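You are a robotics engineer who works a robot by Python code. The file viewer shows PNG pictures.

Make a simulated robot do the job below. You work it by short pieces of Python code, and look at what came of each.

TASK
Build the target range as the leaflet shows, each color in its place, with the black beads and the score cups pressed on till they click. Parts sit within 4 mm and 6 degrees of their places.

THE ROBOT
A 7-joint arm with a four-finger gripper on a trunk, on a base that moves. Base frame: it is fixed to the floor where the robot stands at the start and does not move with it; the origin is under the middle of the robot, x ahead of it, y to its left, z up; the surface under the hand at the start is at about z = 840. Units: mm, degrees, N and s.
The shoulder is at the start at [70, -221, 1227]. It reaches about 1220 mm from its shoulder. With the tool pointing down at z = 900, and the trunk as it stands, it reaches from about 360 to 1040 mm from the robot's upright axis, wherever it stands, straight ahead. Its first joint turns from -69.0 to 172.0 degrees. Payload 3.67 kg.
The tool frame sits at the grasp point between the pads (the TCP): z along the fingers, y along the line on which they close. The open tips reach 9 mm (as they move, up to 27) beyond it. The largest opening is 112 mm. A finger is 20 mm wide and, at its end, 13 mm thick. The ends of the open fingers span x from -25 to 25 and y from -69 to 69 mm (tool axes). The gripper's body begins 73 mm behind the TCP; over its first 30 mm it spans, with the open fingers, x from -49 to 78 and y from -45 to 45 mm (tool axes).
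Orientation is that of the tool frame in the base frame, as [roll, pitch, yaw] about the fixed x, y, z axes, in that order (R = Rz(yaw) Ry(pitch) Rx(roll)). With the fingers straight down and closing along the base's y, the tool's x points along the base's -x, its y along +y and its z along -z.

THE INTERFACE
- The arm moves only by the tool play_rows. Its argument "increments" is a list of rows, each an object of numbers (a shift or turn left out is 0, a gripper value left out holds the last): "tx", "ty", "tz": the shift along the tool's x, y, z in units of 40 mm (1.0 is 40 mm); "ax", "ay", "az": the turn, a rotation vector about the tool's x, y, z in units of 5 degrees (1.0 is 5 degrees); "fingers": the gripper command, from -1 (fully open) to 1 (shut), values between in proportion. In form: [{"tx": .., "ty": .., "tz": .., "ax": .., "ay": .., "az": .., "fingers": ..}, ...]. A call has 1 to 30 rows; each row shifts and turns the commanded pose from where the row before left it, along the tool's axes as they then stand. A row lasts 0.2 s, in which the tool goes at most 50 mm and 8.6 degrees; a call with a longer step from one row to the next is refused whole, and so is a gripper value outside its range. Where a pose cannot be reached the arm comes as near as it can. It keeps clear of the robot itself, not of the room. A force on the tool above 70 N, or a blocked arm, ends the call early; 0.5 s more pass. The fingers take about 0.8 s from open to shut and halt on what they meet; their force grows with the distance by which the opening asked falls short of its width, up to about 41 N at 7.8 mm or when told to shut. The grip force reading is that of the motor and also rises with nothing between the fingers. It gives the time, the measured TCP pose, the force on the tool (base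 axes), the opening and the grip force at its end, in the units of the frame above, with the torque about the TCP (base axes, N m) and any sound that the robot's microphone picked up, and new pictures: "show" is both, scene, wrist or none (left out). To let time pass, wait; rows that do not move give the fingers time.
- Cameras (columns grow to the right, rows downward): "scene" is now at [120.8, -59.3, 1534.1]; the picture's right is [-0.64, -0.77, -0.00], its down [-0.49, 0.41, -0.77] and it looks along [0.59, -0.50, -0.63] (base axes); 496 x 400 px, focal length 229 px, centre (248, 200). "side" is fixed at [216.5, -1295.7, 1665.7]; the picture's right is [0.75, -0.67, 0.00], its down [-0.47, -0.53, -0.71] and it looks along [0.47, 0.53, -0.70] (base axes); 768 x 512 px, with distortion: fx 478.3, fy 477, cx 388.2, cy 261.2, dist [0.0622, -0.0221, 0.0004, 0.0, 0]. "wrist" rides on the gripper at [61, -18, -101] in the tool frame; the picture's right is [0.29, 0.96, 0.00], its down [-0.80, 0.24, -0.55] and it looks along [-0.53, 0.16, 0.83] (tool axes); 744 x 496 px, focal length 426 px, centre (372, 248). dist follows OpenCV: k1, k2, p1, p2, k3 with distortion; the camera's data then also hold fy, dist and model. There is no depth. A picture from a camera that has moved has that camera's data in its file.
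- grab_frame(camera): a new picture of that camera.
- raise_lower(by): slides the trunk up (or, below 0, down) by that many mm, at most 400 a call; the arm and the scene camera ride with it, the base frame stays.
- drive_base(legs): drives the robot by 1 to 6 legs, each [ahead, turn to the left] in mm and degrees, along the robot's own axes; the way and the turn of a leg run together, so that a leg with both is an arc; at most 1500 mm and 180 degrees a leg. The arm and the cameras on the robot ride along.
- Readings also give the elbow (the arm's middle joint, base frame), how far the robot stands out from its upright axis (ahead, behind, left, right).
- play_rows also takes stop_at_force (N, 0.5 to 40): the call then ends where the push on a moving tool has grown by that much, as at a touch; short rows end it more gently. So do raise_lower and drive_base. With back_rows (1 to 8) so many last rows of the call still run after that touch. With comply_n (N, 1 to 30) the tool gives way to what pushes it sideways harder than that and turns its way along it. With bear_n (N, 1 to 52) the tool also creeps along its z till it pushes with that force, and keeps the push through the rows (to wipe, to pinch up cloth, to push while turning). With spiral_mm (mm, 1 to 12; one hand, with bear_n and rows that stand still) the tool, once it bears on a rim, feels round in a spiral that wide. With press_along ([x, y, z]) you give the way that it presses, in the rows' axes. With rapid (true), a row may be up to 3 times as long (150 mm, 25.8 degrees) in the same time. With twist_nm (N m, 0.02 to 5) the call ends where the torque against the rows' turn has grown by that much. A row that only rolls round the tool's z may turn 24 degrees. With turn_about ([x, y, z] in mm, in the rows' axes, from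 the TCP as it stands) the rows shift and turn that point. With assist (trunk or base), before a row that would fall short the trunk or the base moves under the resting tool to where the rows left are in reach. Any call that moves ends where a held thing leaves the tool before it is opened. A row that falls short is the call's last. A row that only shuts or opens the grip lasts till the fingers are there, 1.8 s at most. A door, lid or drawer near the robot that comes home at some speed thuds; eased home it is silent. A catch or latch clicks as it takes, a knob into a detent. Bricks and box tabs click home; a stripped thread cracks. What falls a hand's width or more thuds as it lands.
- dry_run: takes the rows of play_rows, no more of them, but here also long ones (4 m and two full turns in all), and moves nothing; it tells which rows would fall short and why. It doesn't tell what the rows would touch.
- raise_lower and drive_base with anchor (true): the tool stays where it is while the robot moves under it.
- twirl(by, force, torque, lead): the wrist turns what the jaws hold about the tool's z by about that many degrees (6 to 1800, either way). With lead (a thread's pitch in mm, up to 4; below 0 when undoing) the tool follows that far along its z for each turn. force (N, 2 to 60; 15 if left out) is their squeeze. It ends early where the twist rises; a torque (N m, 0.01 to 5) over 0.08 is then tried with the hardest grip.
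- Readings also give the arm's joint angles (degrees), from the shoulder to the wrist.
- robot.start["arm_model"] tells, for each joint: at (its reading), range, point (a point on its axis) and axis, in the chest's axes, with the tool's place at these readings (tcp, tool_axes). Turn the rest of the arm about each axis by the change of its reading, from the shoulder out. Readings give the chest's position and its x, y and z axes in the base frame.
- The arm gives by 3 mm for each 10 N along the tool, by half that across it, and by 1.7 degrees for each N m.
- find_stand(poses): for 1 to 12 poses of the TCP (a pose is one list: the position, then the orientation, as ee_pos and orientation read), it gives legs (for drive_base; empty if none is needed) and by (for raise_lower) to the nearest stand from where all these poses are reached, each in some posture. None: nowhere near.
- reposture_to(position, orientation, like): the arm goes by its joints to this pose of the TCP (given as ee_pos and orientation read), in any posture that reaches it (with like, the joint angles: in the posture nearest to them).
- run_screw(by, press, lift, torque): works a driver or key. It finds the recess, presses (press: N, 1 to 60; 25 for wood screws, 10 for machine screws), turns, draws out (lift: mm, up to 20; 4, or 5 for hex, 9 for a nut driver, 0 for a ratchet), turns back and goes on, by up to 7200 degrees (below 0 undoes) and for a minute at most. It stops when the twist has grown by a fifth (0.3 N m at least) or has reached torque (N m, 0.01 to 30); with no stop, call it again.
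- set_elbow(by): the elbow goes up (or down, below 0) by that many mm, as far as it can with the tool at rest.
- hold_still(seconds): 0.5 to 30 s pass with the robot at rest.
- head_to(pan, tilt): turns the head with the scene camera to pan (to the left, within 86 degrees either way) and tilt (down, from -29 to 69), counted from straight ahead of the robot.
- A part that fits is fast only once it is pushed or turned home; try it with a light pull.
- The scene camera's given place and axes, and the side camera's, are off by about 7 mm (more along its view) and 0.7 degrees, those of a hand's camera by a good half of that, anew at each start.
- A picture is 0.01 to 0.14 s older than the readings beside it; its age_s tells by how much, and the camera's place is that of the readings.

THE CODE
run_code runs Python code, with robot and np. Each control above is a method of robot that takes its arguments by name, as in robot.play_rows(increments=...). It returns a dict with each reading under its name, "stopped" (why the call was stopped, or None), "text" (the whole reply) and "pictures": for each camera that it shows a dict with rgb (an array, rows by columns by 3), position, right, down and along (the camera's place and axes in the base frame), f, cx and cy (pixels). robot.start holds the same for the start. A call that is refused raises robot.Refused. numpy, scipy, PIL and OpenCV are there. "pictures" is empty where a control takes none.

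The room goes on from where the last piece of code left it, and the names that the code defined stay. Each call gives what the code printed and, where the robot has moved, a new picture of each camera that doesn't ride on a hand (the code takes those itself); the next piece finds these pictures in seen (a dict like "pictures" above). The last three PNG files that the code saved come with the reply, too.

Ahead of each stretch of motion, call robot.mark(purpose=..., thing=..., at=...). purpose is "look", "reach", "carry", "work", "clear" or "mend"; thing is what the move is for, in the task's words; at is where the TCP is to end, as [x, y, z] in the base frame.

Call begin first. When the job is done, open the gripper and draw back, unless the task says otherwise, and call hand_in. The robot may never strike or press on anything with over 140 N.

Request:
begin()

```text
The code runs in /workdir/runs/start0.
time: 0.0
ee_pos: [684.4, -233.6, 1133.5]
orientation: [-179.9, 0.0, -180.0]
force: [-0.6, 0.3, 0.1]
moment: [-0.01, 0.0, -0.01]
grip_width: 112.2
gripper_force: 0.0
joint angles: [154.2, 4.4, 2.0, 110.9, -6.9, -43.6, 4.9]
elbow: [327.5, -257.6, 1676.6]
trunk travel left (down, up): [-675.0, 165.0]
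robot x, y, heading: [1.7, -1.4, -0.3]
stands out: [744.0, 280.0, 300.0, 322.0]
chest position: [0.3, -1.4, 1226.6]
chest axes: [[1.0, 0.0, -0.0002], [0.0, 1.0, 0.0003], [0.0002, -0.0003, 1.0]]
head pan, tilt: [-39.9, 39.3]
at 0 s; pictures: scene, side
```

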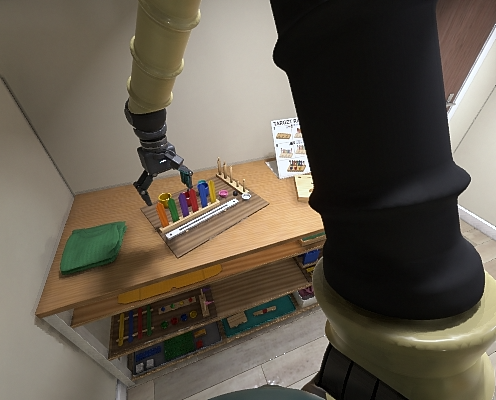

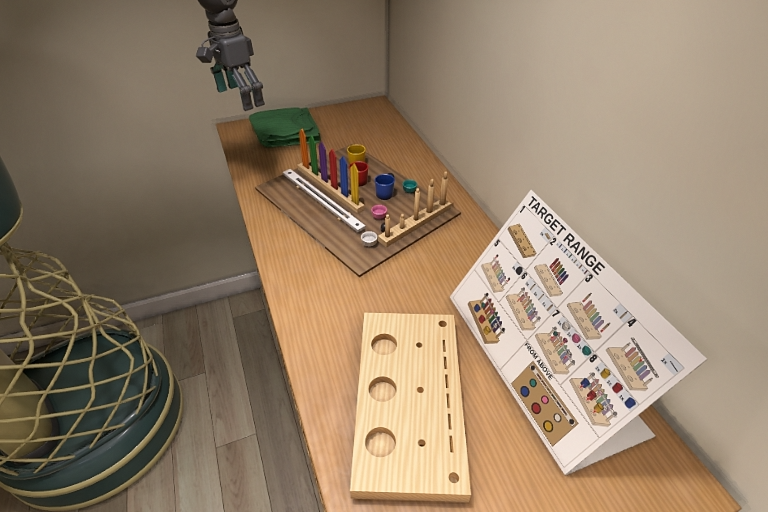

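```python
from PIL import Image
import cv2, os, json
print(robot.start.keys())
print(robot.start['arm_model'])
for k,v in robot.start['pictures'].items():
    print(k,{a:b for a,b in v.items() if a!='rgb'})
r=robot.grab_frame(camera='wrist')
print(r.keys())
w=r['pictures']['wrist']
print({a:b for a,b in w.items() if a!='rgb'})
Image.fromarray(w['rgb']).save('w0.png')
s=robot.start['pictures']['side']['rgb']
Image.fromarray(s[180:490,440:720]).resize((1120,1240),Image.LANCZOS).save('leaf.png')
Image.fromarray(s[110:290,240:480]).resize((1440,1080),Image.LANCZOS).save('tray.png')
```

```text
dict_keys(['stopped', 'text', 'time', 'ee_pos', 'orientation', 'force', 'moment', 'grip_width', 'gripper_force', 'joint angles', 'elbow', 'trunk travel left (down, up)', 'robot x, y, heading', 'stands out', 'chest position', 'chest axes', 'head pan, tilt', 'pictures', 'arm_model'])
{'at': [154.21, 4.35, 1.97, 110.92, -6.94, -43.57, 4.92], 'range': [[-66.0, 170.0], [-23.0, 147.0], [-147.0, 147.0], [2.0, 144.0], [-164.0, 164.0], [-115.0, 115.0], [-172.0, 172.0]], 'point': [[69.8, -135.8, 0.1], [69.8, -221.1, 0.2], [137.5, -232.9, 140.2], [328.3, -259.2, 451.2], [460.3, -252.3, 365.0], [684.5, -233.0, 128.5], [684.5, -233.1, 73.5]], 'axis': [[0.0, -1.0, 0.0003], [0.9004, -0.0001, -0.435], [0.4337, -0.0757, 0.8979], [0.002, 0.9965, 0.083], [0.6868, 0.0589, -0.7245], [0.0859, -0.9963, 0.0004], [0.0001, -0.0003, -1.0]], 'slides': [False, False, False, False, False, False, False], 'tcp': [684.5, -233.1, -93.0], 'tool_axes': [[-1.0, 0.0, -0.0001], [0.0, 1.0, -0.0003], [0.0001, -0.0003, -1.0]]}
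scene {'position': array([ 120.8,  -59.3, 1534.1]), 'right': array([-6.412e-01, -7.674e-01, -1.000e-04]), 'down': array([-0.4858,  0.4061, -0.774 ]), 'along': array([ 0.594 , -0.4962, -0.6332]), 'f': 229.2, 'cx': 248.0, 'cy': 200.0, 'age_s': 0.038}
wrist {'position': array([ 625., -251., 1235.]), 'right': array([-0.2882,  0.9576,  0.    ]), 'down': array([0.7972, 0.24  , 0.5539]), 'along': array([ 0.5303,  0.1598, -0.8326]), 'f': 425.8, 'cx': 372.0, 'cy': 248.0, 'age_s': 0.04}
side {'position': array([  216.5, -1295.7,  1665.7]), 'right': array([ 0.7463, -0.6656,  0.    ]), 'down': array([-0.4683, -0.5251, -0.7107]), 'along': array([ 0.473 ,  0.5304, -0.7035]), 'f': 478.3, 'cx': 388.2, 'cy': 261.2, 'fy': 477.0, 'dist': array([ 0.0622, -0.0221,  0.0004,  0.    ,  0.    ]), 'model': 'radial', 'age_s': 0.084}
dict_keys(['stopped', 'text', 'taken', 'pictures'])
{'position': array([ 625., -251., 1235.]), 'right': array([-0.2882,  0.9576,  0.    ]), 'down': array([0.7972, 0.24  , 0.5539]), 'along': array([ 0.5303,  0.1598, -0.8326]), 'f': 425.8, 'cx': 372.0, 'cy': 248.0, 'age_s': 0.04}
at 0 s; pictures: w0.png, leaf.png, tray.png
```

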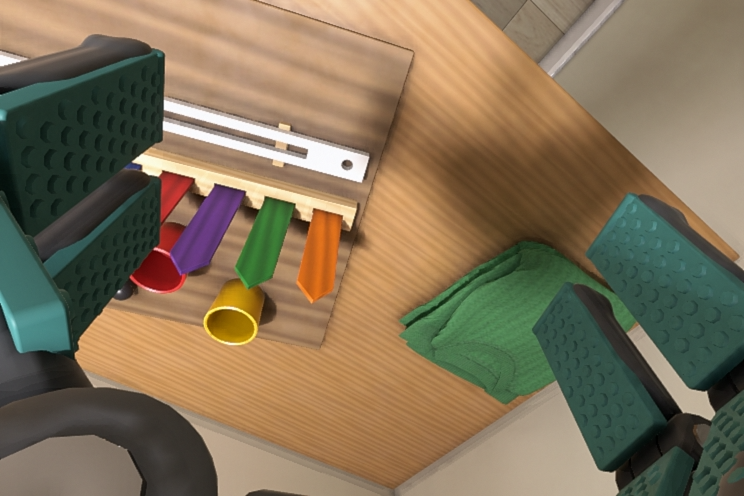

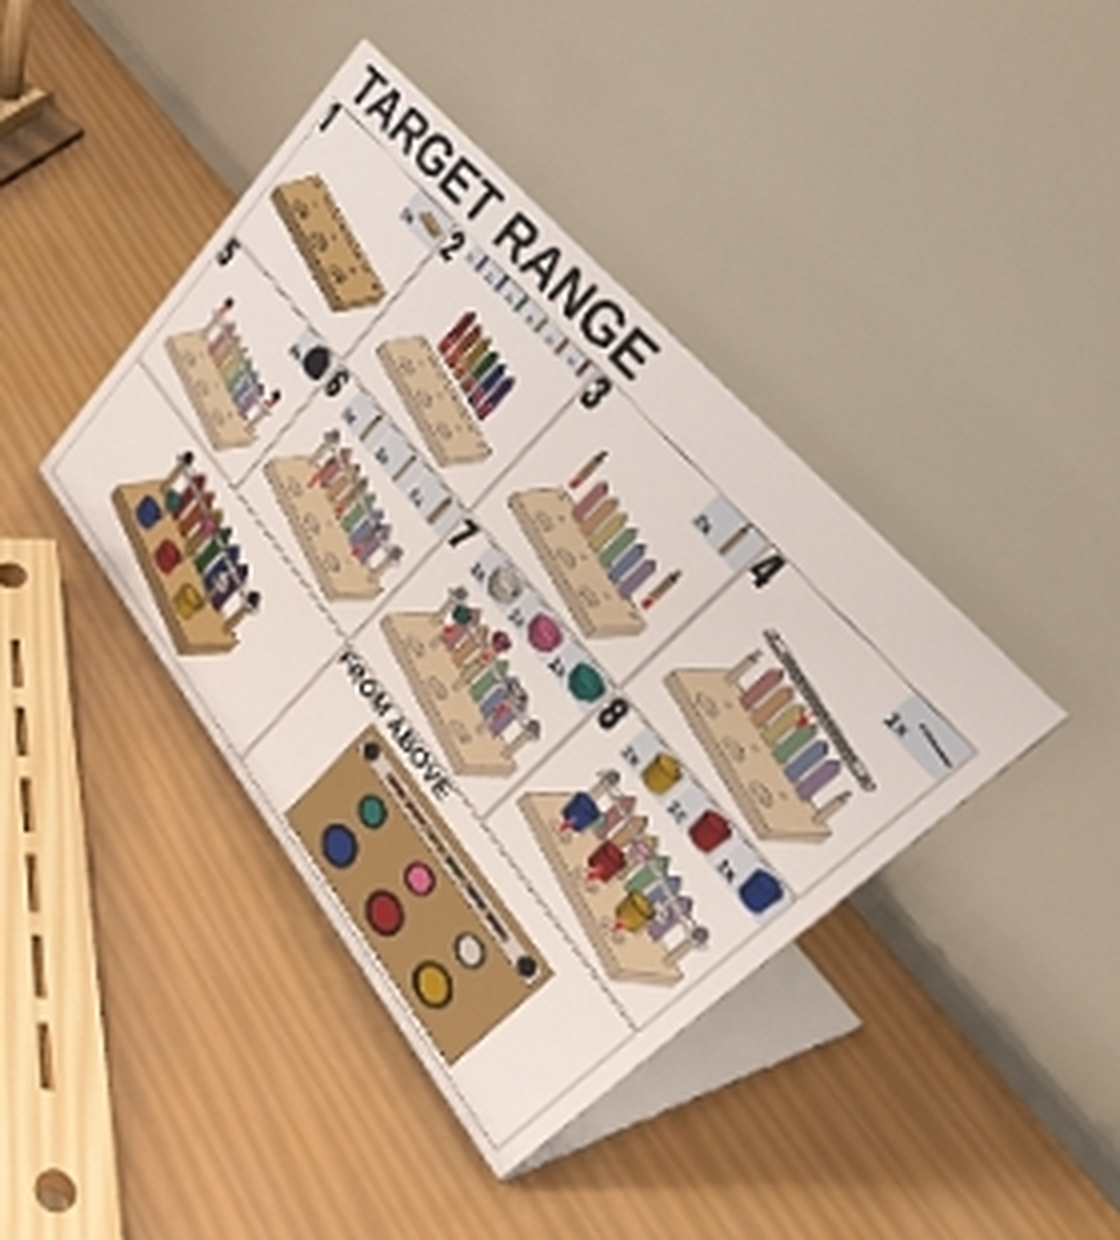

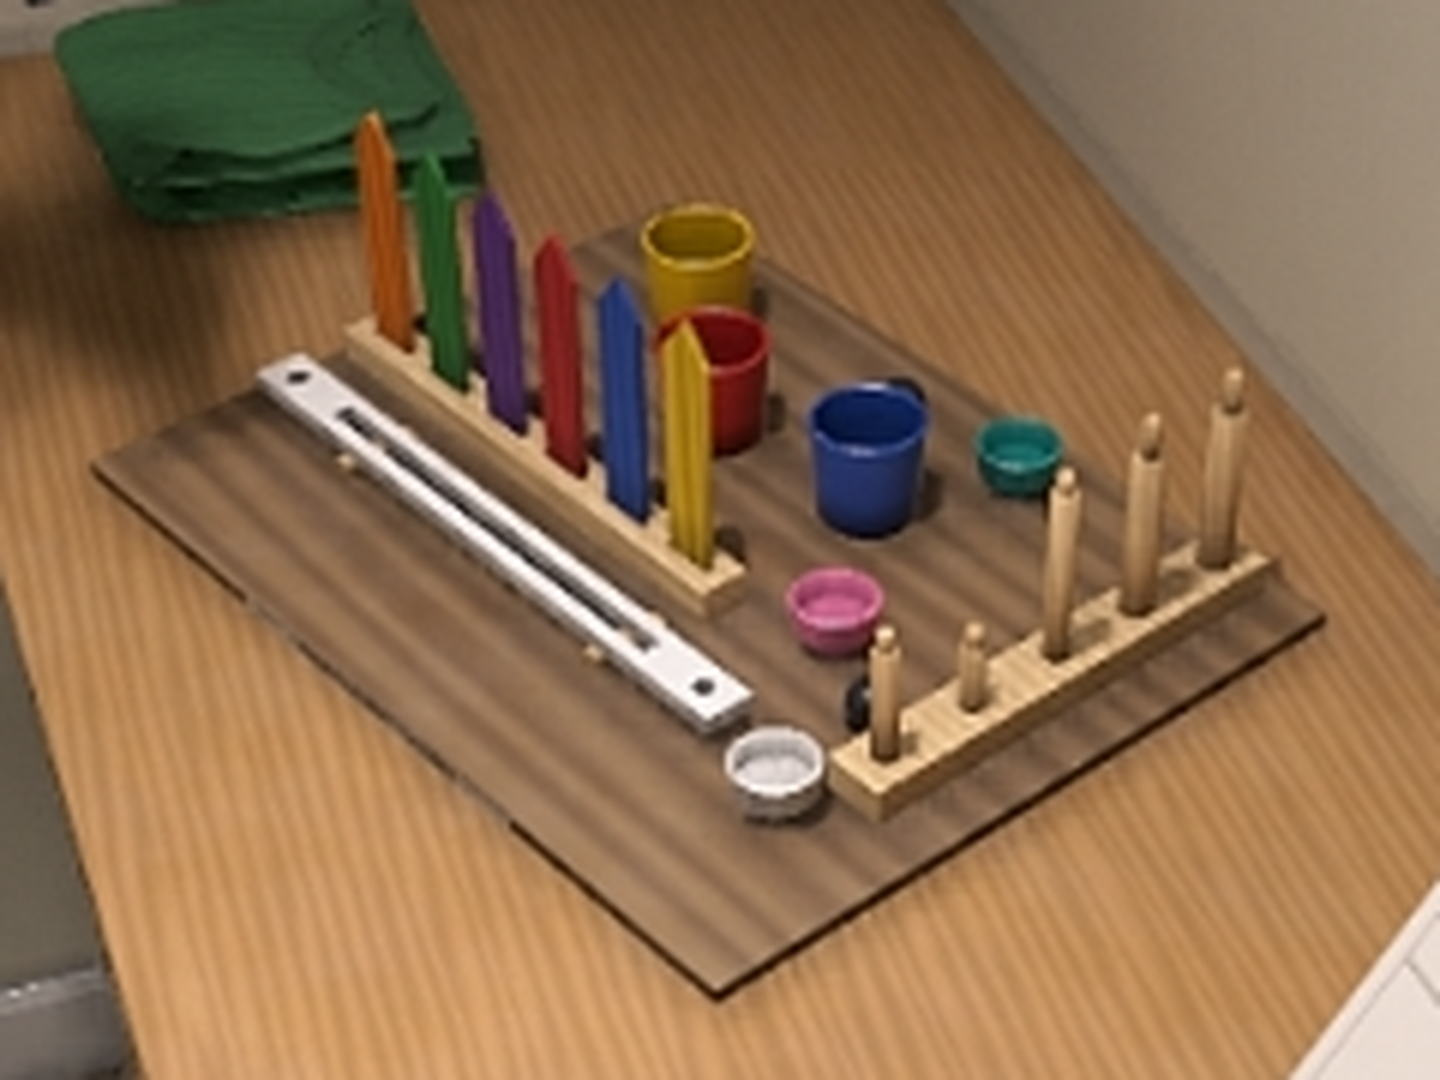

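```python
from scipy.spatial.transform import Rotation as Rot
def cam_K(c):
    K=np.array([[c['f'],0,c['cx']],[0,c.get('fy',c['f']),c['cy']],[0,0,1.]])
    d=np.array(c.get('dist',np.zeros(5)),float)
    Rm=np.array([c['right'],c['down'],c['along']],float)
    return K,d,Rm,np.array(c['position'],float)
def ray(c,uv):
    K,d,Rm,p=cam_K(c)
    n=cv2.undistortPoints(np.array(uv,float).reshape(-1,1,2),K,d).reshape(-1,2)
    v=np.c_[n,np.ones(len(n))]@Rm
    return p,v/np.linalg.norm(v,axis=1,keepdims=True)
def onz(c,uv,z):
    p,v=ray(c,uv)
    t=(z-p[2])/v[:,2]
    return p+v*t[:,None]
def proj(c,P):
    K,d,Rm,p=cam_K(c)
    X=(np.array(P,float).reshape(-1,3)-p)@Rm.T
    uv,_=cv2.projectPoints(X,np.zeros(3),np.zeros(3),K,d)
    return uv.reshape(-1,2)
def tri(obs):
    A=np.zeros((3,3));b=np.zeros(3)
    for c,uv in obs:
        p,v=ray(c,[uv]);v=v[0]
        M=np.eye(3)-np.outer(v,v);A+=M;b+=M@p
    X=np.linalg.solve(A,b)
    return X,[np.round(proj(c,X)[0]-np.array(uv),1) for c,uv in obs]
def avg(camera,n=6):
    fr=[robot.grab_frame(camera=camera)['pictures'][camera] for i in range(n)]
    c=dict(fr[-1]); c['rgb']=np.clip(np.mean([f['rgb'].astype(float) for f in fr],0)+.5,0,255).astype(np.uint8)
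    return c
def crop(c,x0,y0,x1,y1,s,name,grid=None):
    im=c['rgb'] if isinstance(c,dict) else c
    a=Image.fromarray(im[y0:y1,x0:x1]).resize(((x1-x0)*s,(y1-y0)*s),Image.BICUBIC)
    a=np.array(a)
    if grid:
        for x in range((x0//grid+1)*grid,x1,grid):
            X=int((x-x0+.5)*s); cv2.line(a,(X,0),(X,10),(0,255,255),1); cv2.putText(a,str(x),(X-12,22),0,0.4,(0,255,255),1)
        for y in range((y0//grid+1)*grid,y1,grid):
            Y=int((y-y0+.5)*s); cv2.line(a,(0,Y),(10,Y),(0,255,255),1); cv2.putText(a,str(y),(12,Y+4),0,0.4,(0,255,255),1)
    Image.fromarray(a).save(name)
def ortho(c,x0,x1,y0,y1,z,s,name=None,grid=50):
    # picture: up = +x, left = +y
    xs=np.arange(x1,x0,-1/s); ys=np.arange(y1,y0,-1/s)
    Y,X=np.meshgrid(ys,xs)
    P=np.c_[X.ravel(),Y.ravel(),np.full(X.size,z)]
    K,d,Rm,p=cam_K(c)
    Q=(P-p)@Rm.T
    a=Q[:,0]/Q[:,2];b=Q[:,1]/Q[:,2]
    r2=a*a+b*b; k=1+d[0]*r2+d[1]*r2**2+d[4]*r2**3
    u=(a*k+2*d[2]*a*b+d[3]*(r2+2*a*a))*K[0,0]+K[0,2]
    v=(b*k+d[2]*(r2+2*b*b)+2*d[3]*a*b)*K[1,1]+K[1,2]
    im=cv2.remap(c['rgb'],u.reshape(X.shape).astype(np.float32),v.reshape(X.shape).astype(np.float32),cv2.INTER_CUBIC)
    if grid:
        for x in np.arange(np.ceil(x0/grid)*grid,x1,grid):
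            r_=int((x1-x)*s); cv2.putText(im,str(int(x)),(2,r_+4),0,0.45,(0,255,255),1)
            for y in np.arange(np.ceil(y0/grid)*grid,y1,grid):
                c_=int((y1-y)*s); cv2.drawMarker(im,(c_,r_),(0,255,255),0,7,1)
        for y in np.arange(np.ceil(y0/grid)*grid,y1,grid):
            c_=int((y1-y)*s); cv2.putText(im,str(int(y)),(c_-18,12),0,0.45,(0,255,255),1)
    if name: Image.fromarray(im).save(name)
    return im
side0=avg('side',10); scene0=avg('scene',10); wr0=avg('wrist',4)
src=np.float32([[531,190],[707,359],[566,474],[450,297]])
H=cv2.getPerspectiveTransform(src,np.float32([[0,0],[1500,0],[1500,1100],[0,1100]]))
Image.fromarray(cv2.warpPerspective(side0['rgb'],H,(1500,1100),flags=cv2.INTER_LANCZOS4)).save('leafr.png')
ortho(side0,300,1100,-1300,0,842,1.1,'o_side.png')
crop(scene0,120,100,340,280,6,'scn.png',20)
```

```text
at 0 s; pictures: leafr.png, o_side.png, scn.png
```

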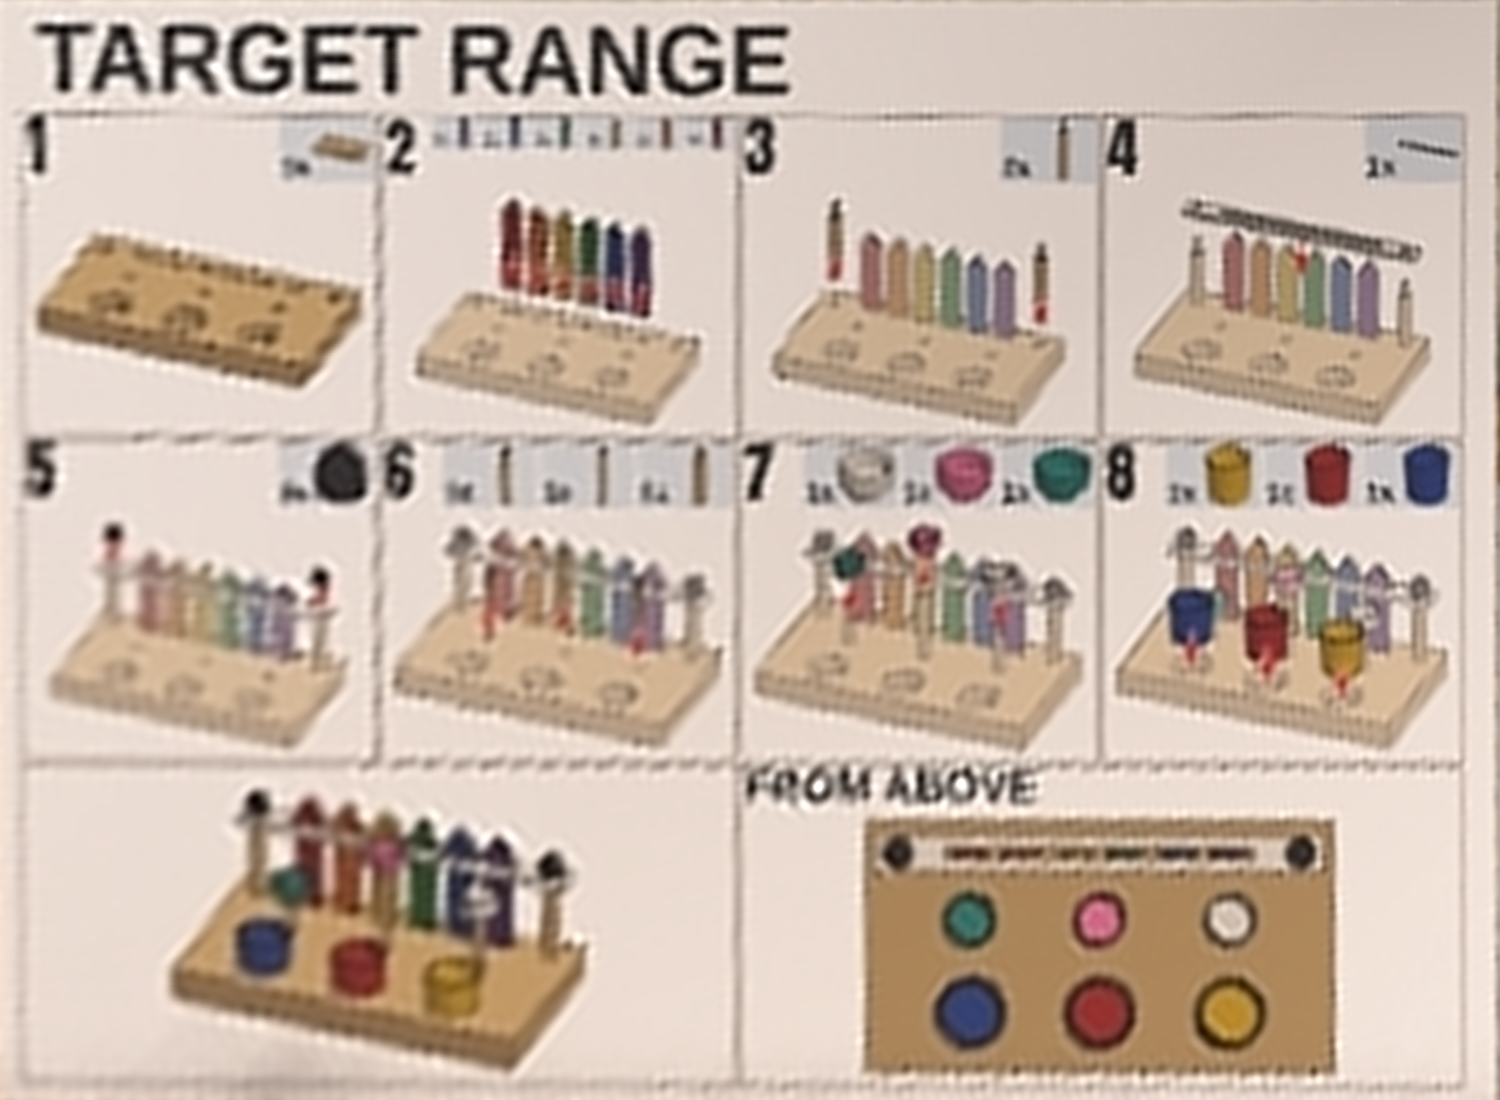

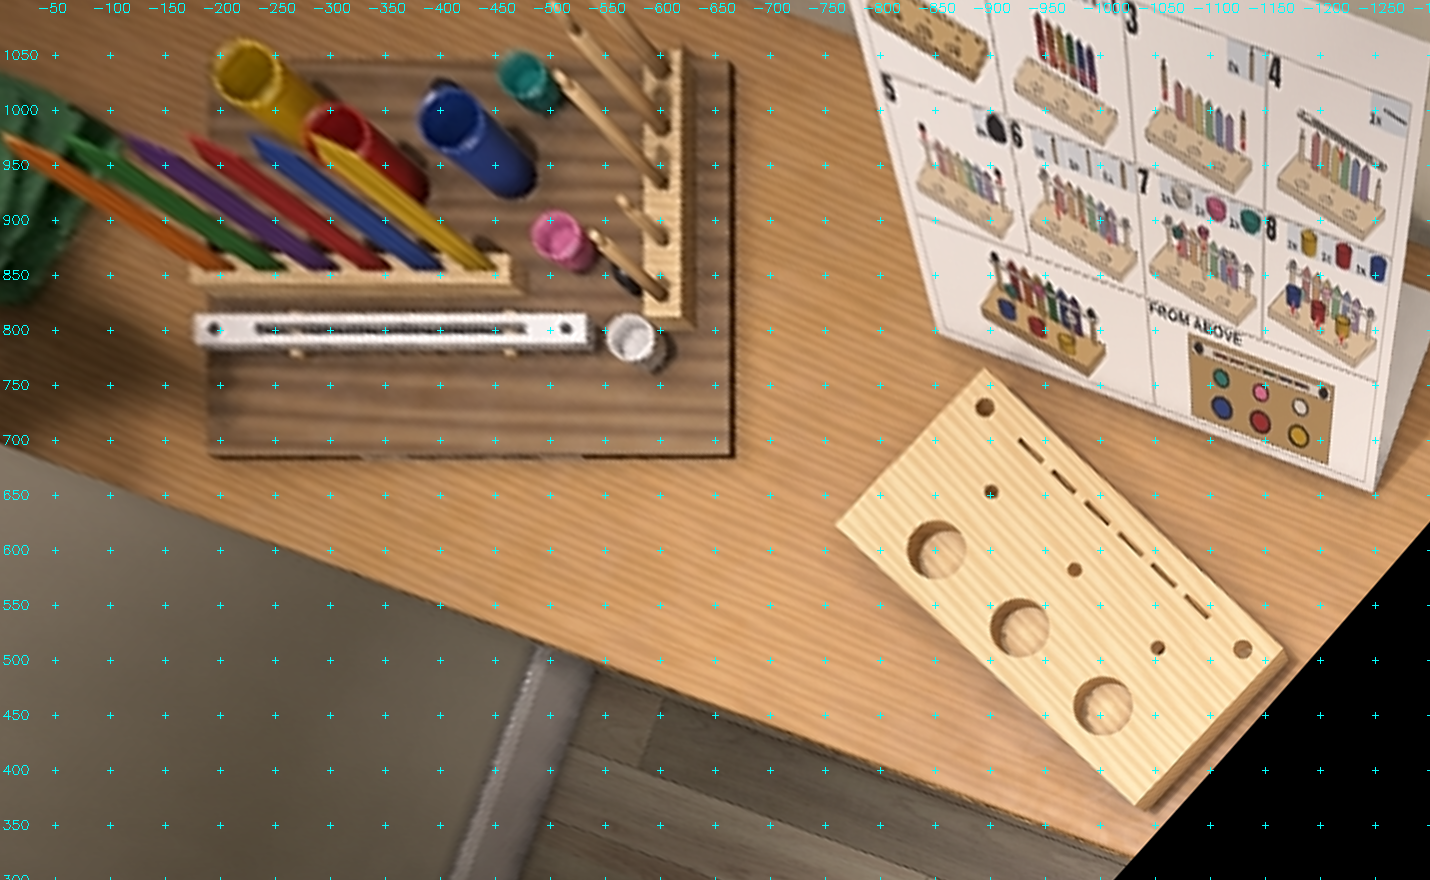

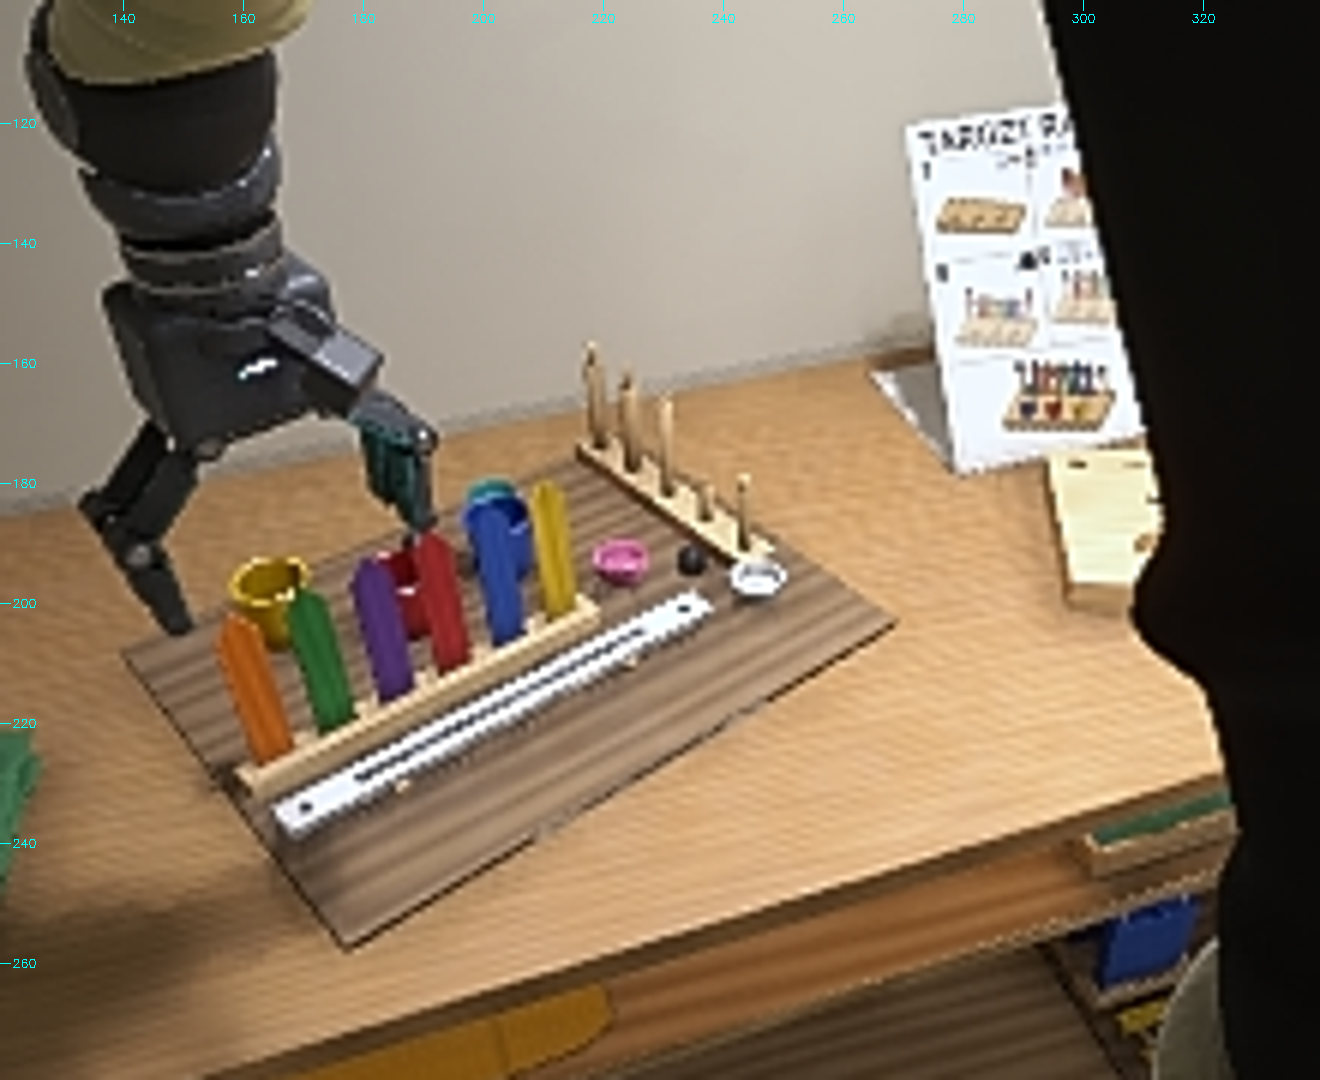

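```python
def sd(X,Y): return (240+(X+.5)/6-.5,110+(Y+.5)/6-.5)
def sc(X,Y): return (120+(X+.5)/6-.5,100+(Y+.5)/6-.5)
pts={
'orange tip':[(side0,sd(372,112)),(scene0,sc(235,615)),(wr0,(313,303))],
'green tip':[(side0,sd(430,150)),(scene0,sc(305,587)),(wr0,(249,288))],
'purple tip':[(side0,sd(490,190)),(scene0,sc(368,557)),(wr0,(183,274))],
'red tip':[(side0,sd(553,233)),(scene0,sc(430,530))],
'yellow tip':[(side0,sd(686,320)),(scene0,sc(546,480))],
'tray FL':[(side0,sd(92,466)),(scene0,sc(348,948)),(wr0,(414,51))],
'tray FR':[(side0,sd(718,992)),(scene0,sc(895,622))],
'tray BL':[(scene0,sc(122,655)),(wr0,(322,348))],
'rail hole L':[(side0,sd(297,377)),(scene0,sc(305,806)),(wr0,(347,164))],
'rail hole R':[(side0,sd(703,686)),(scene0,sc(684,608))],
'ycup':[(side0,sd(698,238)),(scene0,sc(270,582)),(wr0,(231,325))],
'pink':[(side0,sd(835,598)),(scene0,sc(621,555))],
'white':[(side0,sd(774,760)),(scene0,sc(757,575))],
'post far':[(side0,sd(1234,368)),(scene0,sc(590,342))],
'post 2':[(side0,sd(1153,414)),(scene0,sc(627,370))],
'stem tall':[(side0,sd(1066,468)),(scene0,sc(665,397))],
'stem short':[(side0,sd(973,622)),(scene0,sc(706,478))],
'stem mid':[(side0,sd(886,626)),(scene0,sc(744,474))],
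'leaf TL':[(side0,(531,190)),(scene0,sc(906,125))],
'leaf BL':[(side0,(450,297)),(scene0,sc(957,474))],
'board BL':[(side0,(454,315)),(scene0,sc(1050,454))],
'board FL':[(side0,(364,313)),(scene0,sc(1068,585))],
}
for k,o in pts.items():
    X,e=tri(o); print(k,np.round(X,1),e)
print('table corners',onz(scene0,[(37,314),(75,196)],840).round(), onz(side0,[(217,123),(387,96),(322,511)],840).round())
print('floor/wall',onz(side0,[(130,320),(258,287)],0).round())
print(robot.find_stand(poses=[[850,-210,970,180,0,90],[1030,-610,950,180,0,180],[490,-1130,950,180,0,45],[440,-1000,900,180,0,135]])['text'])
```

```text
orange tip [ 845.2 -228.6  984.3] [array([0.2, 0.5]), array([ 0.4, -0.8]), array([ 4.6, -0.6])]
green tip [ 843.8 -276.3  985.1] [array([0.1, 0.8]), array([ 0.6, -1.1]), array([ 6.9, -0.1])]
purple tip [ 843.5 -322.7  986.5] [array([0. , 0.4]), array([ 1. , -1.1]), array([9. , 0.5])]
red tip [ 846.3 -364.3  983.1] [array([-0.1,  0.3]), array([-0.1, -0.2])]
yellow tip [ 846.7 -457.1  983.3] [array([-0.2,  0.3]), array([-0.1, -0.2])]
tray FL [ 678.6 -196.   843.9] [array([-1.7,  1. ]), array([ 1.1, -0.6]), array([1.7, 8.4])]
tray FR [ 689.6 -662.   840.4] [array([ 0.1, -0.3]), array([0.1, 0.1])]
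tray BL [1076.8 -188.7  812.4] [array([-0.,  0.]), array([ 0.1, -0.1])]
rail hole L [ 783.5 -223.1  862.3] [array([-0.5,  0.7]), array([ 1.4, -0.4]), array([4.7, 5.6])]
rail hole R [ 789.1 -531.3  860.9] [array([ 0.1, -0.2]), array([0.1, 0.1])]
ycup [ 980.4 -295.9  895.2] [array([0.4, 0.1]), array([ 1.4, -0.8]), array([7.6, 0.4])]
pink [ 867.7 -528.4  866.9] [array([ 0.2, -0.4]), array([0.1, 0.2])]
white [ 776.8 -594.4  868.1] [array([ 0.2, -0.4]), array([0.1, 0.2])]
post far [1023.1 -613.6  961.9] [array([ 0.3, -0.7]), array([0.2, 0.3])]
post 2 [ 971.9 -614.3  959.4] [array([-0.1,  0.2]), array([-0.1, -0.1])]
stem tall [ 920.1 -615.   957. ] [array([-0.1,  0.2]), array([-0.1, -0.1])]
stem short [ 868.7 -615.6  903.8] [array([-0.,  0.]), array([-0., -0.])]
stem mid [ 819.5 -617.1  930.9] [array([ 0.2, -0.6]), array([0.2, 0.3])]
leaf TL [ 946.6 -903.7 1099.3] [array([ 0.8, -2. ]), array([0.4, 0.7])]
leaf BL [ 804.1 -851.   837.1] [array([ 0.5, -0.9]), array([0.2, 0.3])]
board BL [ 750.3 -907.5  864.6] [array([-0.2,  0.2]), array([-0.1, -0.1])]
board FL [ 613.3 -774.6  865.1] [array([ 0.6, -0.9]), array([0.3, 0.4])]
table corners [[ 763.  222.  840.]
 [1338.   26.  840.]] [[  783.   218.   840.]
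 [ 1354.   -14.   840.]
 [  317. -1025.   840.]]
floor/wall [[259. 435.   0.]
 [768. 237.   0.]]
legs: [[0.0, -33.7], [270.4, 0.0], [0.0, 33.7]]
by: 0.0
at 0 s; pictures: scene, side
```

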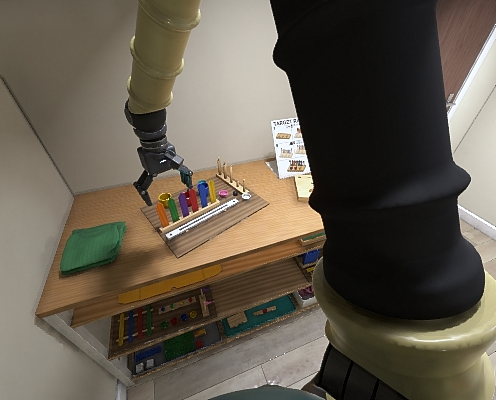

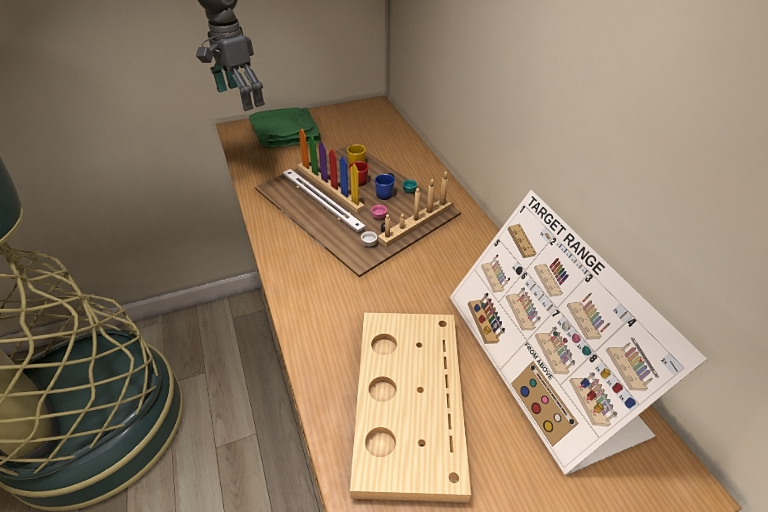

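```python
AM=robot.start['arm_model']
def Rz(a): return Rot.from_euler('z',a,degrees=True).as_matrix()
def Rof(o): return Rot.from_euler('xyz',o,degrees=True).as_matrix()
def Rdown(yaw): return Rof([180,0,yaw])   # tool x points along azimuth yaw
def fk(q):
    p=np.array(AM['tcp'],float); R=np.array(AM['tool_axes'],float).T
    el=np.array(AM['point'][3],float)
    for i in range(6,-1,-1):
        Q=Rot.from_rotvec(np.array(AM['axis'][i])*np.radians(q[i]-AM['at'][i])).as_matrix()
        o=np.array(AM['point'][i]); p=o+Q@(p-o); R=Q@R
        if i<3: el=o+Q@(el-o)
    return p,R,el
def rows_between(p0,R0,path):
    rows=[];p=np.array(p0,float);R=R0
    for it in path:
        p1,R1=np.array(it[0],float),it[1]
        d=R.T@(p1-p)/40; a=np.degrees(Rot.from_matrix(R.T@R1).as_rotvec())/5
        row=dict(tx=float(d[0]),ty=float(d[1]),tz=float(d[2]),ax=float(a[0]),ay=float(a[1]),az=float(a[2]))
        if len(it)>2 and it[2] is not None: row['fingers']=float(it[2])
        rows.append(row);p,R=p1,R1
    return rows
p0=np.array(robot.start['ee_pos']);R0=Rof(robot.start['orientation'])
def emu(center,hd,poses):
    out=[]
    for P,yaw in poses:
        Pl=Rz(-hd)@(np.array(P,float)-np.array([center[0],center[1],0]))
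        out.append((Pl,Rdown(yaw-hd)))
    return out
for sgn in (90,-90):
    poses=[([846,-364,1030],sgn),([846,-364,960],sgn),([846,-364,1040],sgn),([690,-950,1040],sgn-45),([690,-950,960],sgn-45),([690,-950,1040],sgn-45),([846,-228,1040],sgn),([846,-228,960],sgn),([500,-1135,1000],sgn-45),([1023,-614,1000],sgn)]
    r=robot.dry_run(increments=rows_between(p0,R0,emu((205,-235),-10,poses)))
    print(sgn,r)
```

```text
90 {'stopped': None, 'text': 'every row is in reach', 'every row is in reach': '', 'pictures': {}}
-90 {'stopped': None, 'text': 'every row is in reach', 'every row is in reach': '', 'pictures': {}}
at 0 s; pictures: scene, side
```

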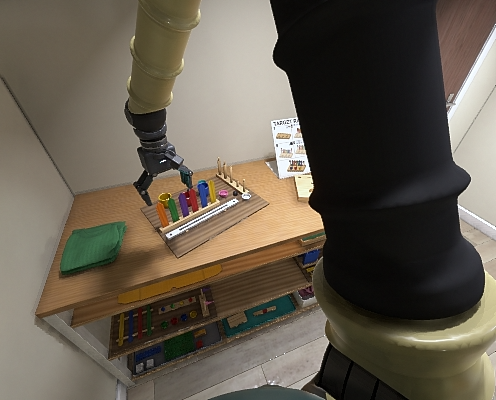

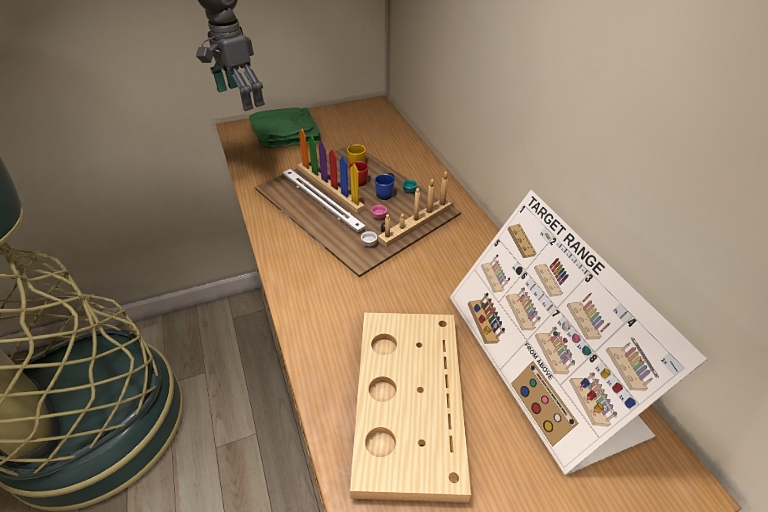

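```python
LOG=[];VIEWS={}
def brief(r):
    ks=['time','ee_pos','orientation','force','moment','grip_width','gripper_force','joint angles']
    print({k:r.get(k) for k in ks},'stopped:',r.get('stopped'))
    extra=[l for l in r['text'].split('\n') if not any(l.startswith(k) for k in ks+['elbow','trunk travel','robot x','stands out','chest','head pan'])]
    if extra: print('   ',extra)
LAST=robot.start
def note(r):
    global LAST
    LAST=r;LOG.append({k:v for k,v in r.items() if k!='pictures'});return r
def snap(name,n=3,save=True):
    c=avg('wrist',n); c['ee']=np.array(LAST['ee_pos'],float); c['ori']=np.array(LAST['orientation'],float); c['gw']=LAST['grip_width']; c['q']=LAST['joint angles']
    VIEWS[name]=c
    if save: Image.fromarray(c['rgb']).save(name+'.png')
    return c
wr0['ee']=p0;wr0['ori']=np.array(robot.start['orientation']);wr0['gw']=112.2;VIEWS['v0']=wr0
robot.mark(purpose='reach',thing='red picket',at=[838,-584,1133])
r=note(robot.drive_base(legs=[[0,-49]]));brief(r);print(r['robot x, y, heading']);snap('v1')
r=note(robot.drive_base(legs=[[312,0]]));brief(r);print(r['robot x, y, heading']);snap('v2')
side1=avg('side',4); scene1=avg('scene',4)
```

```text
{'time': 2.9, 'ee_pos': [274.6, -668.8, 1133.2], 'orientation': [179.9, 0.0, 131.0], 'force': [-1.3, 0.0, 0.4], 'moment': [-0.01, -0.03, 0.03], 'grip_width': 112.2, 'gripper_force': 0.0, 'joint angles': [154.2, 4.4, 2.0, 110.9, -6.9, -43.6, 4.9]} stopped: None
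[-2.2, 0.4, -48.7]
{'time': 4.9, 'ee_pos': [484.1, -904.8, 1130.4], 'orientation': [-180.0, -0.3, 131.3], 'force': [0.6, -0.3, -0.3], 'moment': [0.06, 0.03, 0.03], 'grip_width': 112.2, 'gripper_force': 0.0, 'joint angles': [154.2, 4.4, 2.0, 110.8, -6.9, -43.7, 4.9]} stopped: None
[203.3, -231.2, -48.4]
at 5 s; pictures: scene, side, v1.png, v2.png
```

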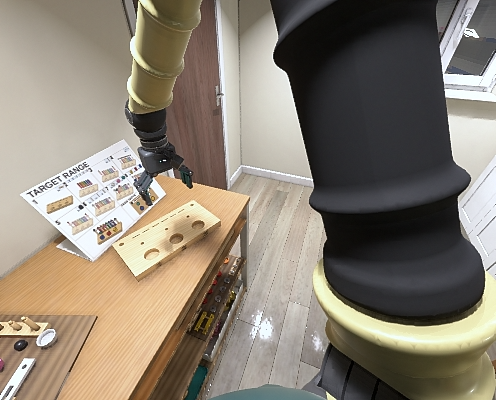

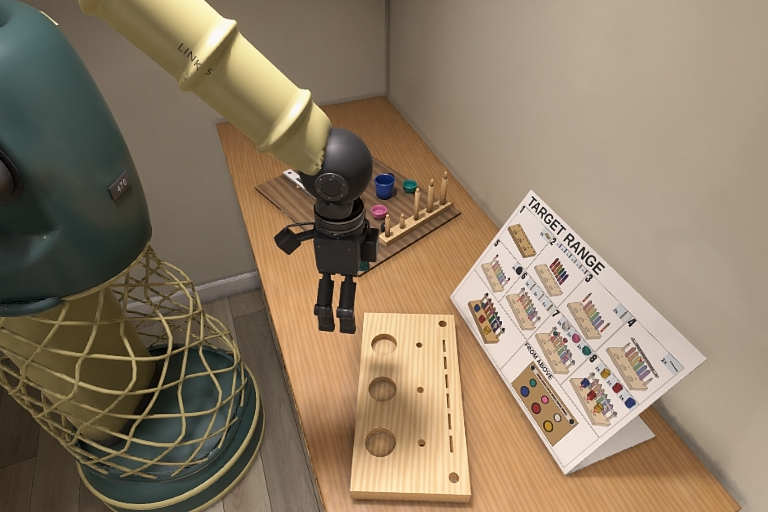

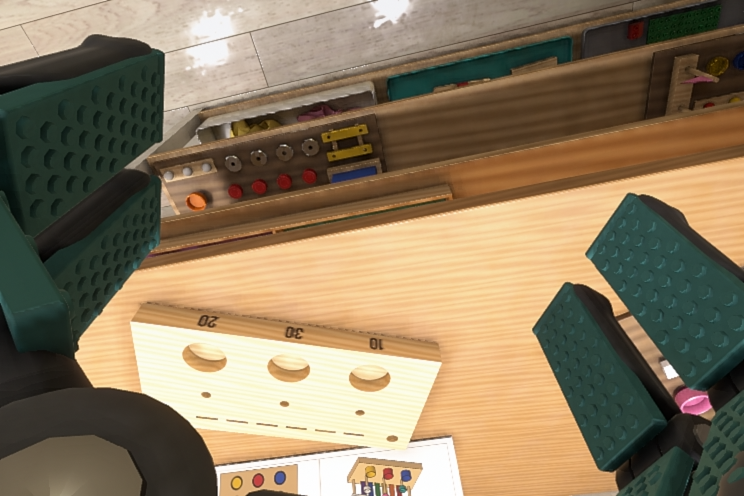

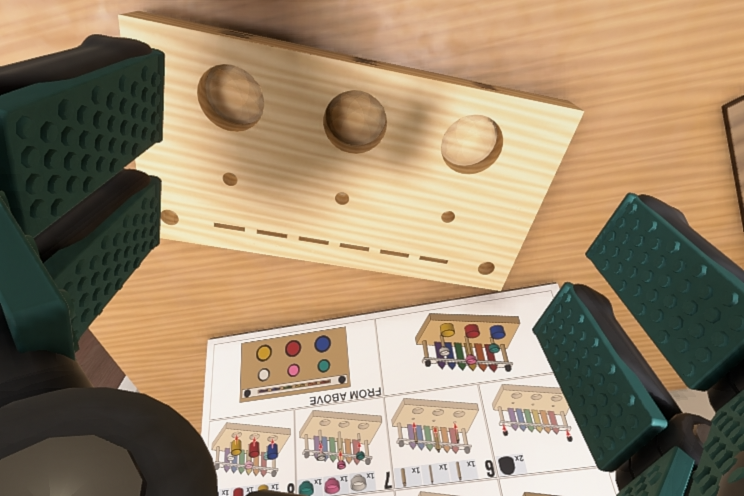

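```python
c=VIEWS['v2']
im=c['rgb'][::-1,::-1]
crop(im,150,0,550,220,4,'a.png')
crop(c,140,160,520,300,4,'b.png',20)
print({k:v for k,v in c.items() if k!='rgb'})
print(LAST['text'])
```

```text
{'position': array([ 429.6, -871.3, 1233.4]), 'right': array([0.5286, 0.8489, 0.0032]), 'down': array([ 0.7084, -0.4431,  0.5494]), 'along': array([ 0.4678, -0.2882, -0.8355]), 'f': 425.8, 'cx': 372.0, 'cy': 248.0, 'age_s': 0.044, 'ee': array([ 484.1, -904.8, 1130.4]), 'ori': array([-180. ,   -0.3,  131.3]), 'gw': 112.2, 'q': [154.2, 4.4, 2.0, 110.8, -6.9, -43.7, 4.9]}
time: 4.9
ee_pos: [484.1, -904.8, 1130.4]
orientation: [-180.0, -0.3, 131.3]
force: [0.6, -0.3, -0.3]
moment: [0.06, 0.03, 0.03]
grip_width: 112.2
gripper_force: 0.0
joint angles: [154.2, 4.4, 2.0, 110.8, -6.9, -43.7, 4.9]
elbow: [225.8, -650.0, 1678.9]
trunk travel left (down, up): [-675.0, 165.0]
robot x, y, heading: [203.3, -231.2, -48.4]
stands out: [747.0, 280.0, 300.0, 322.0]
chest position: [206.1, -235.8, 1228.2]
chest axes: [[0.6604, -0.7509, -0.0027], [0.7509, 0.6604, 0.0004], [0.0015, -0.0023, 1.0]]
head pan, tilt: [-39.9, 39.3]
at 5 s; pictures: a.png, b.png
```

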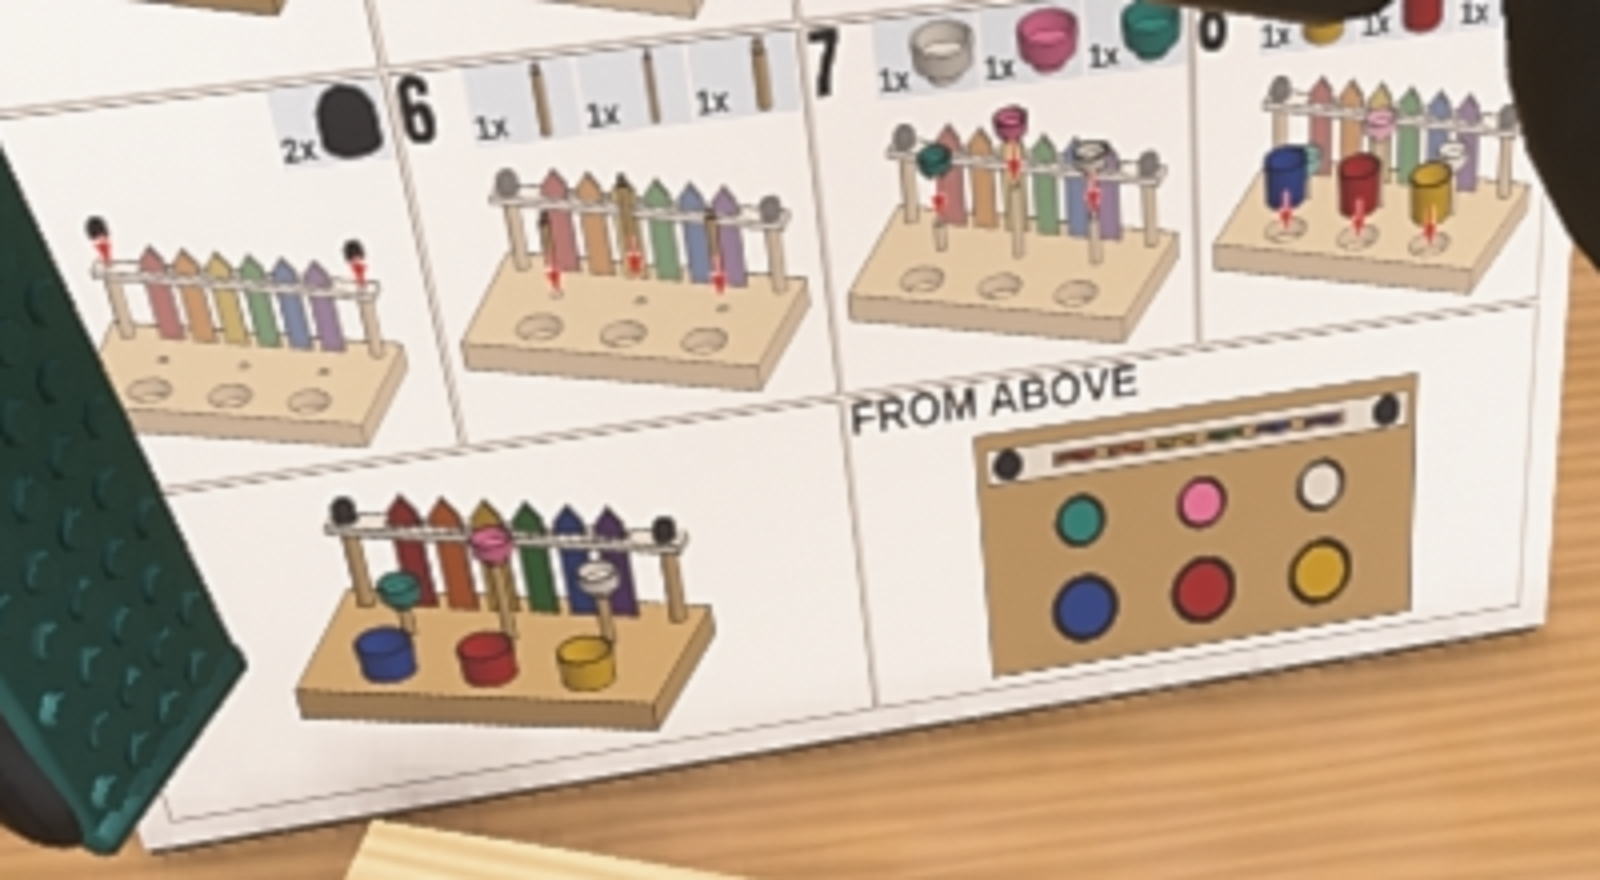

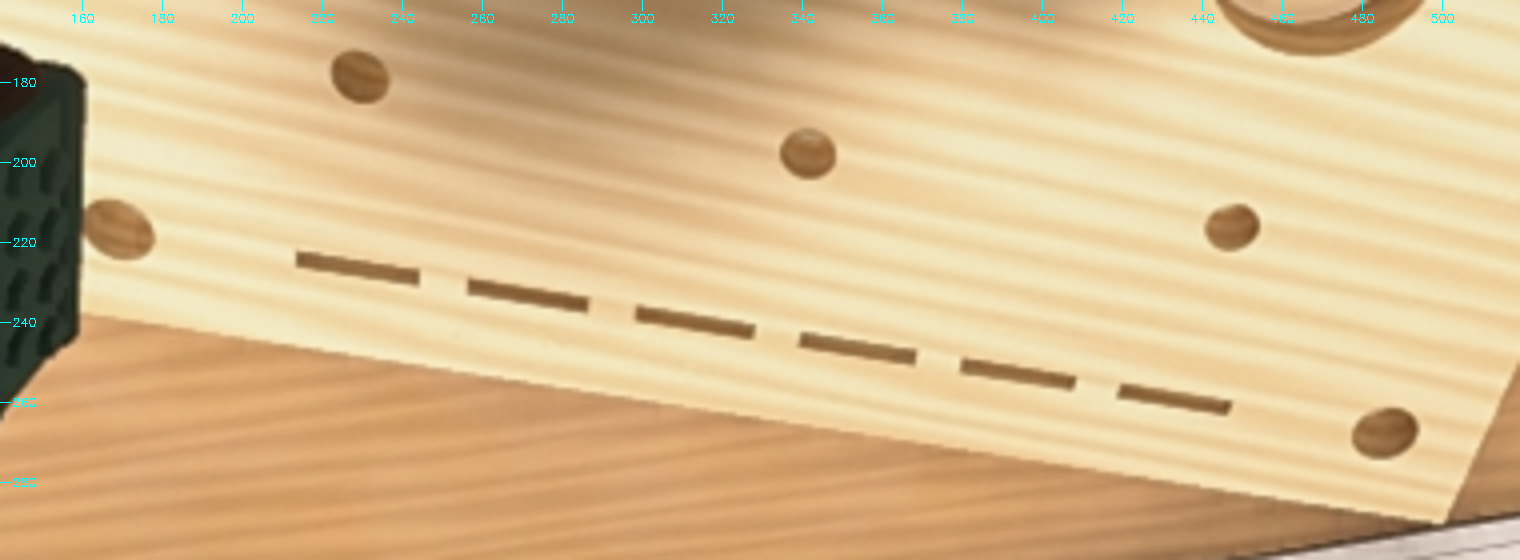

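```python
r=note(robot.drive_base(legs=[[0,39]]));brief(r);print(r['robot x, y, heading'],r['chest position'],r['chest axes'])
c=snap('v3');print({k:v for k,v in c.items() if k!='rgb'})
for n,c in VIEWS.items():
    R=Rof(c['ori']); print(n,(R.T@(c['position']-c['ee'])).round(2),(R.T@np.array([c['right'],c['down'],c['along']]).T).T.round(4).tolist())
```

```text
{'time': 7.3, 'ee_pos': [849.0, -566.0, 1133.8], 'orientation': [-179.9, -0.1, 171.7], 'force': [0.6, 0.5, 0.2], 'moment': [0.03, -0.06, -0.01], 'grip_width': 112.2, 'gripper_force': 0.0, 'joint angles': [154.2, 4.4, 1.9, 110.9, -6.9, -43.6, 4.9]} stopped: None
[204.1, -231.6, -8.4] [204.4, -234.0, 1226.4] [[0.9894, -0.1454, 0.0], [0.1454, 0.9894, 0.0008], [-0.0002, -0.0008, 1.0]]
{'position': array([ 785.5, -574.5, 1234.7]), 'right': array([-0.1477,  0.989 ,  0.002 ]), 'down': array([0.8239, 0.122 , 0.5535]), 'along': array([ 0.5471,  0.0834, -0.8329]), 'f': 425.8, 'cx': 372.0, 'cy': 248.0, 'age_s': 0.044, 'ee': array([ 849. , -566. , 1133.8]), 'ori': array([-1.799e+02, -1.000e-01,  1.717e+02]), 'gw': 112.2, 'q': [154.2, 4.4, 1.9, 110.9, -6.9, -43.6, 4.9]}
v0 [  59.4   -17.58 -101.47] [[0.2882, 0.9576, -0.0017], [-0.7972, 0.239, -0.5543], [-0.5303, 0.1613, 0.8323]]
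v1 [  61.28  -18.5  -101.13] [[0.2912, 0.9567, 0.0026], [-0.7965, 0.2438, -0.5533], [-0.53, 0.1592, 0.833]]
v2 [  61.68  -18.83 -102.68] [[0.2889, 0.9574, -0.0017], [-0.7975, 0.2397, -0.5536], [-0.5296, 0.1612, 0.8327]]
v3 [  61.78  -17.75 -100.76] [[0.2889, 0.9573, -0.0032], [-0.7967, 0.2387, -0.5553], [-0.5308, 0.163, 0.8317]]
at 7 s; pictures: scene, side, v3.png
```

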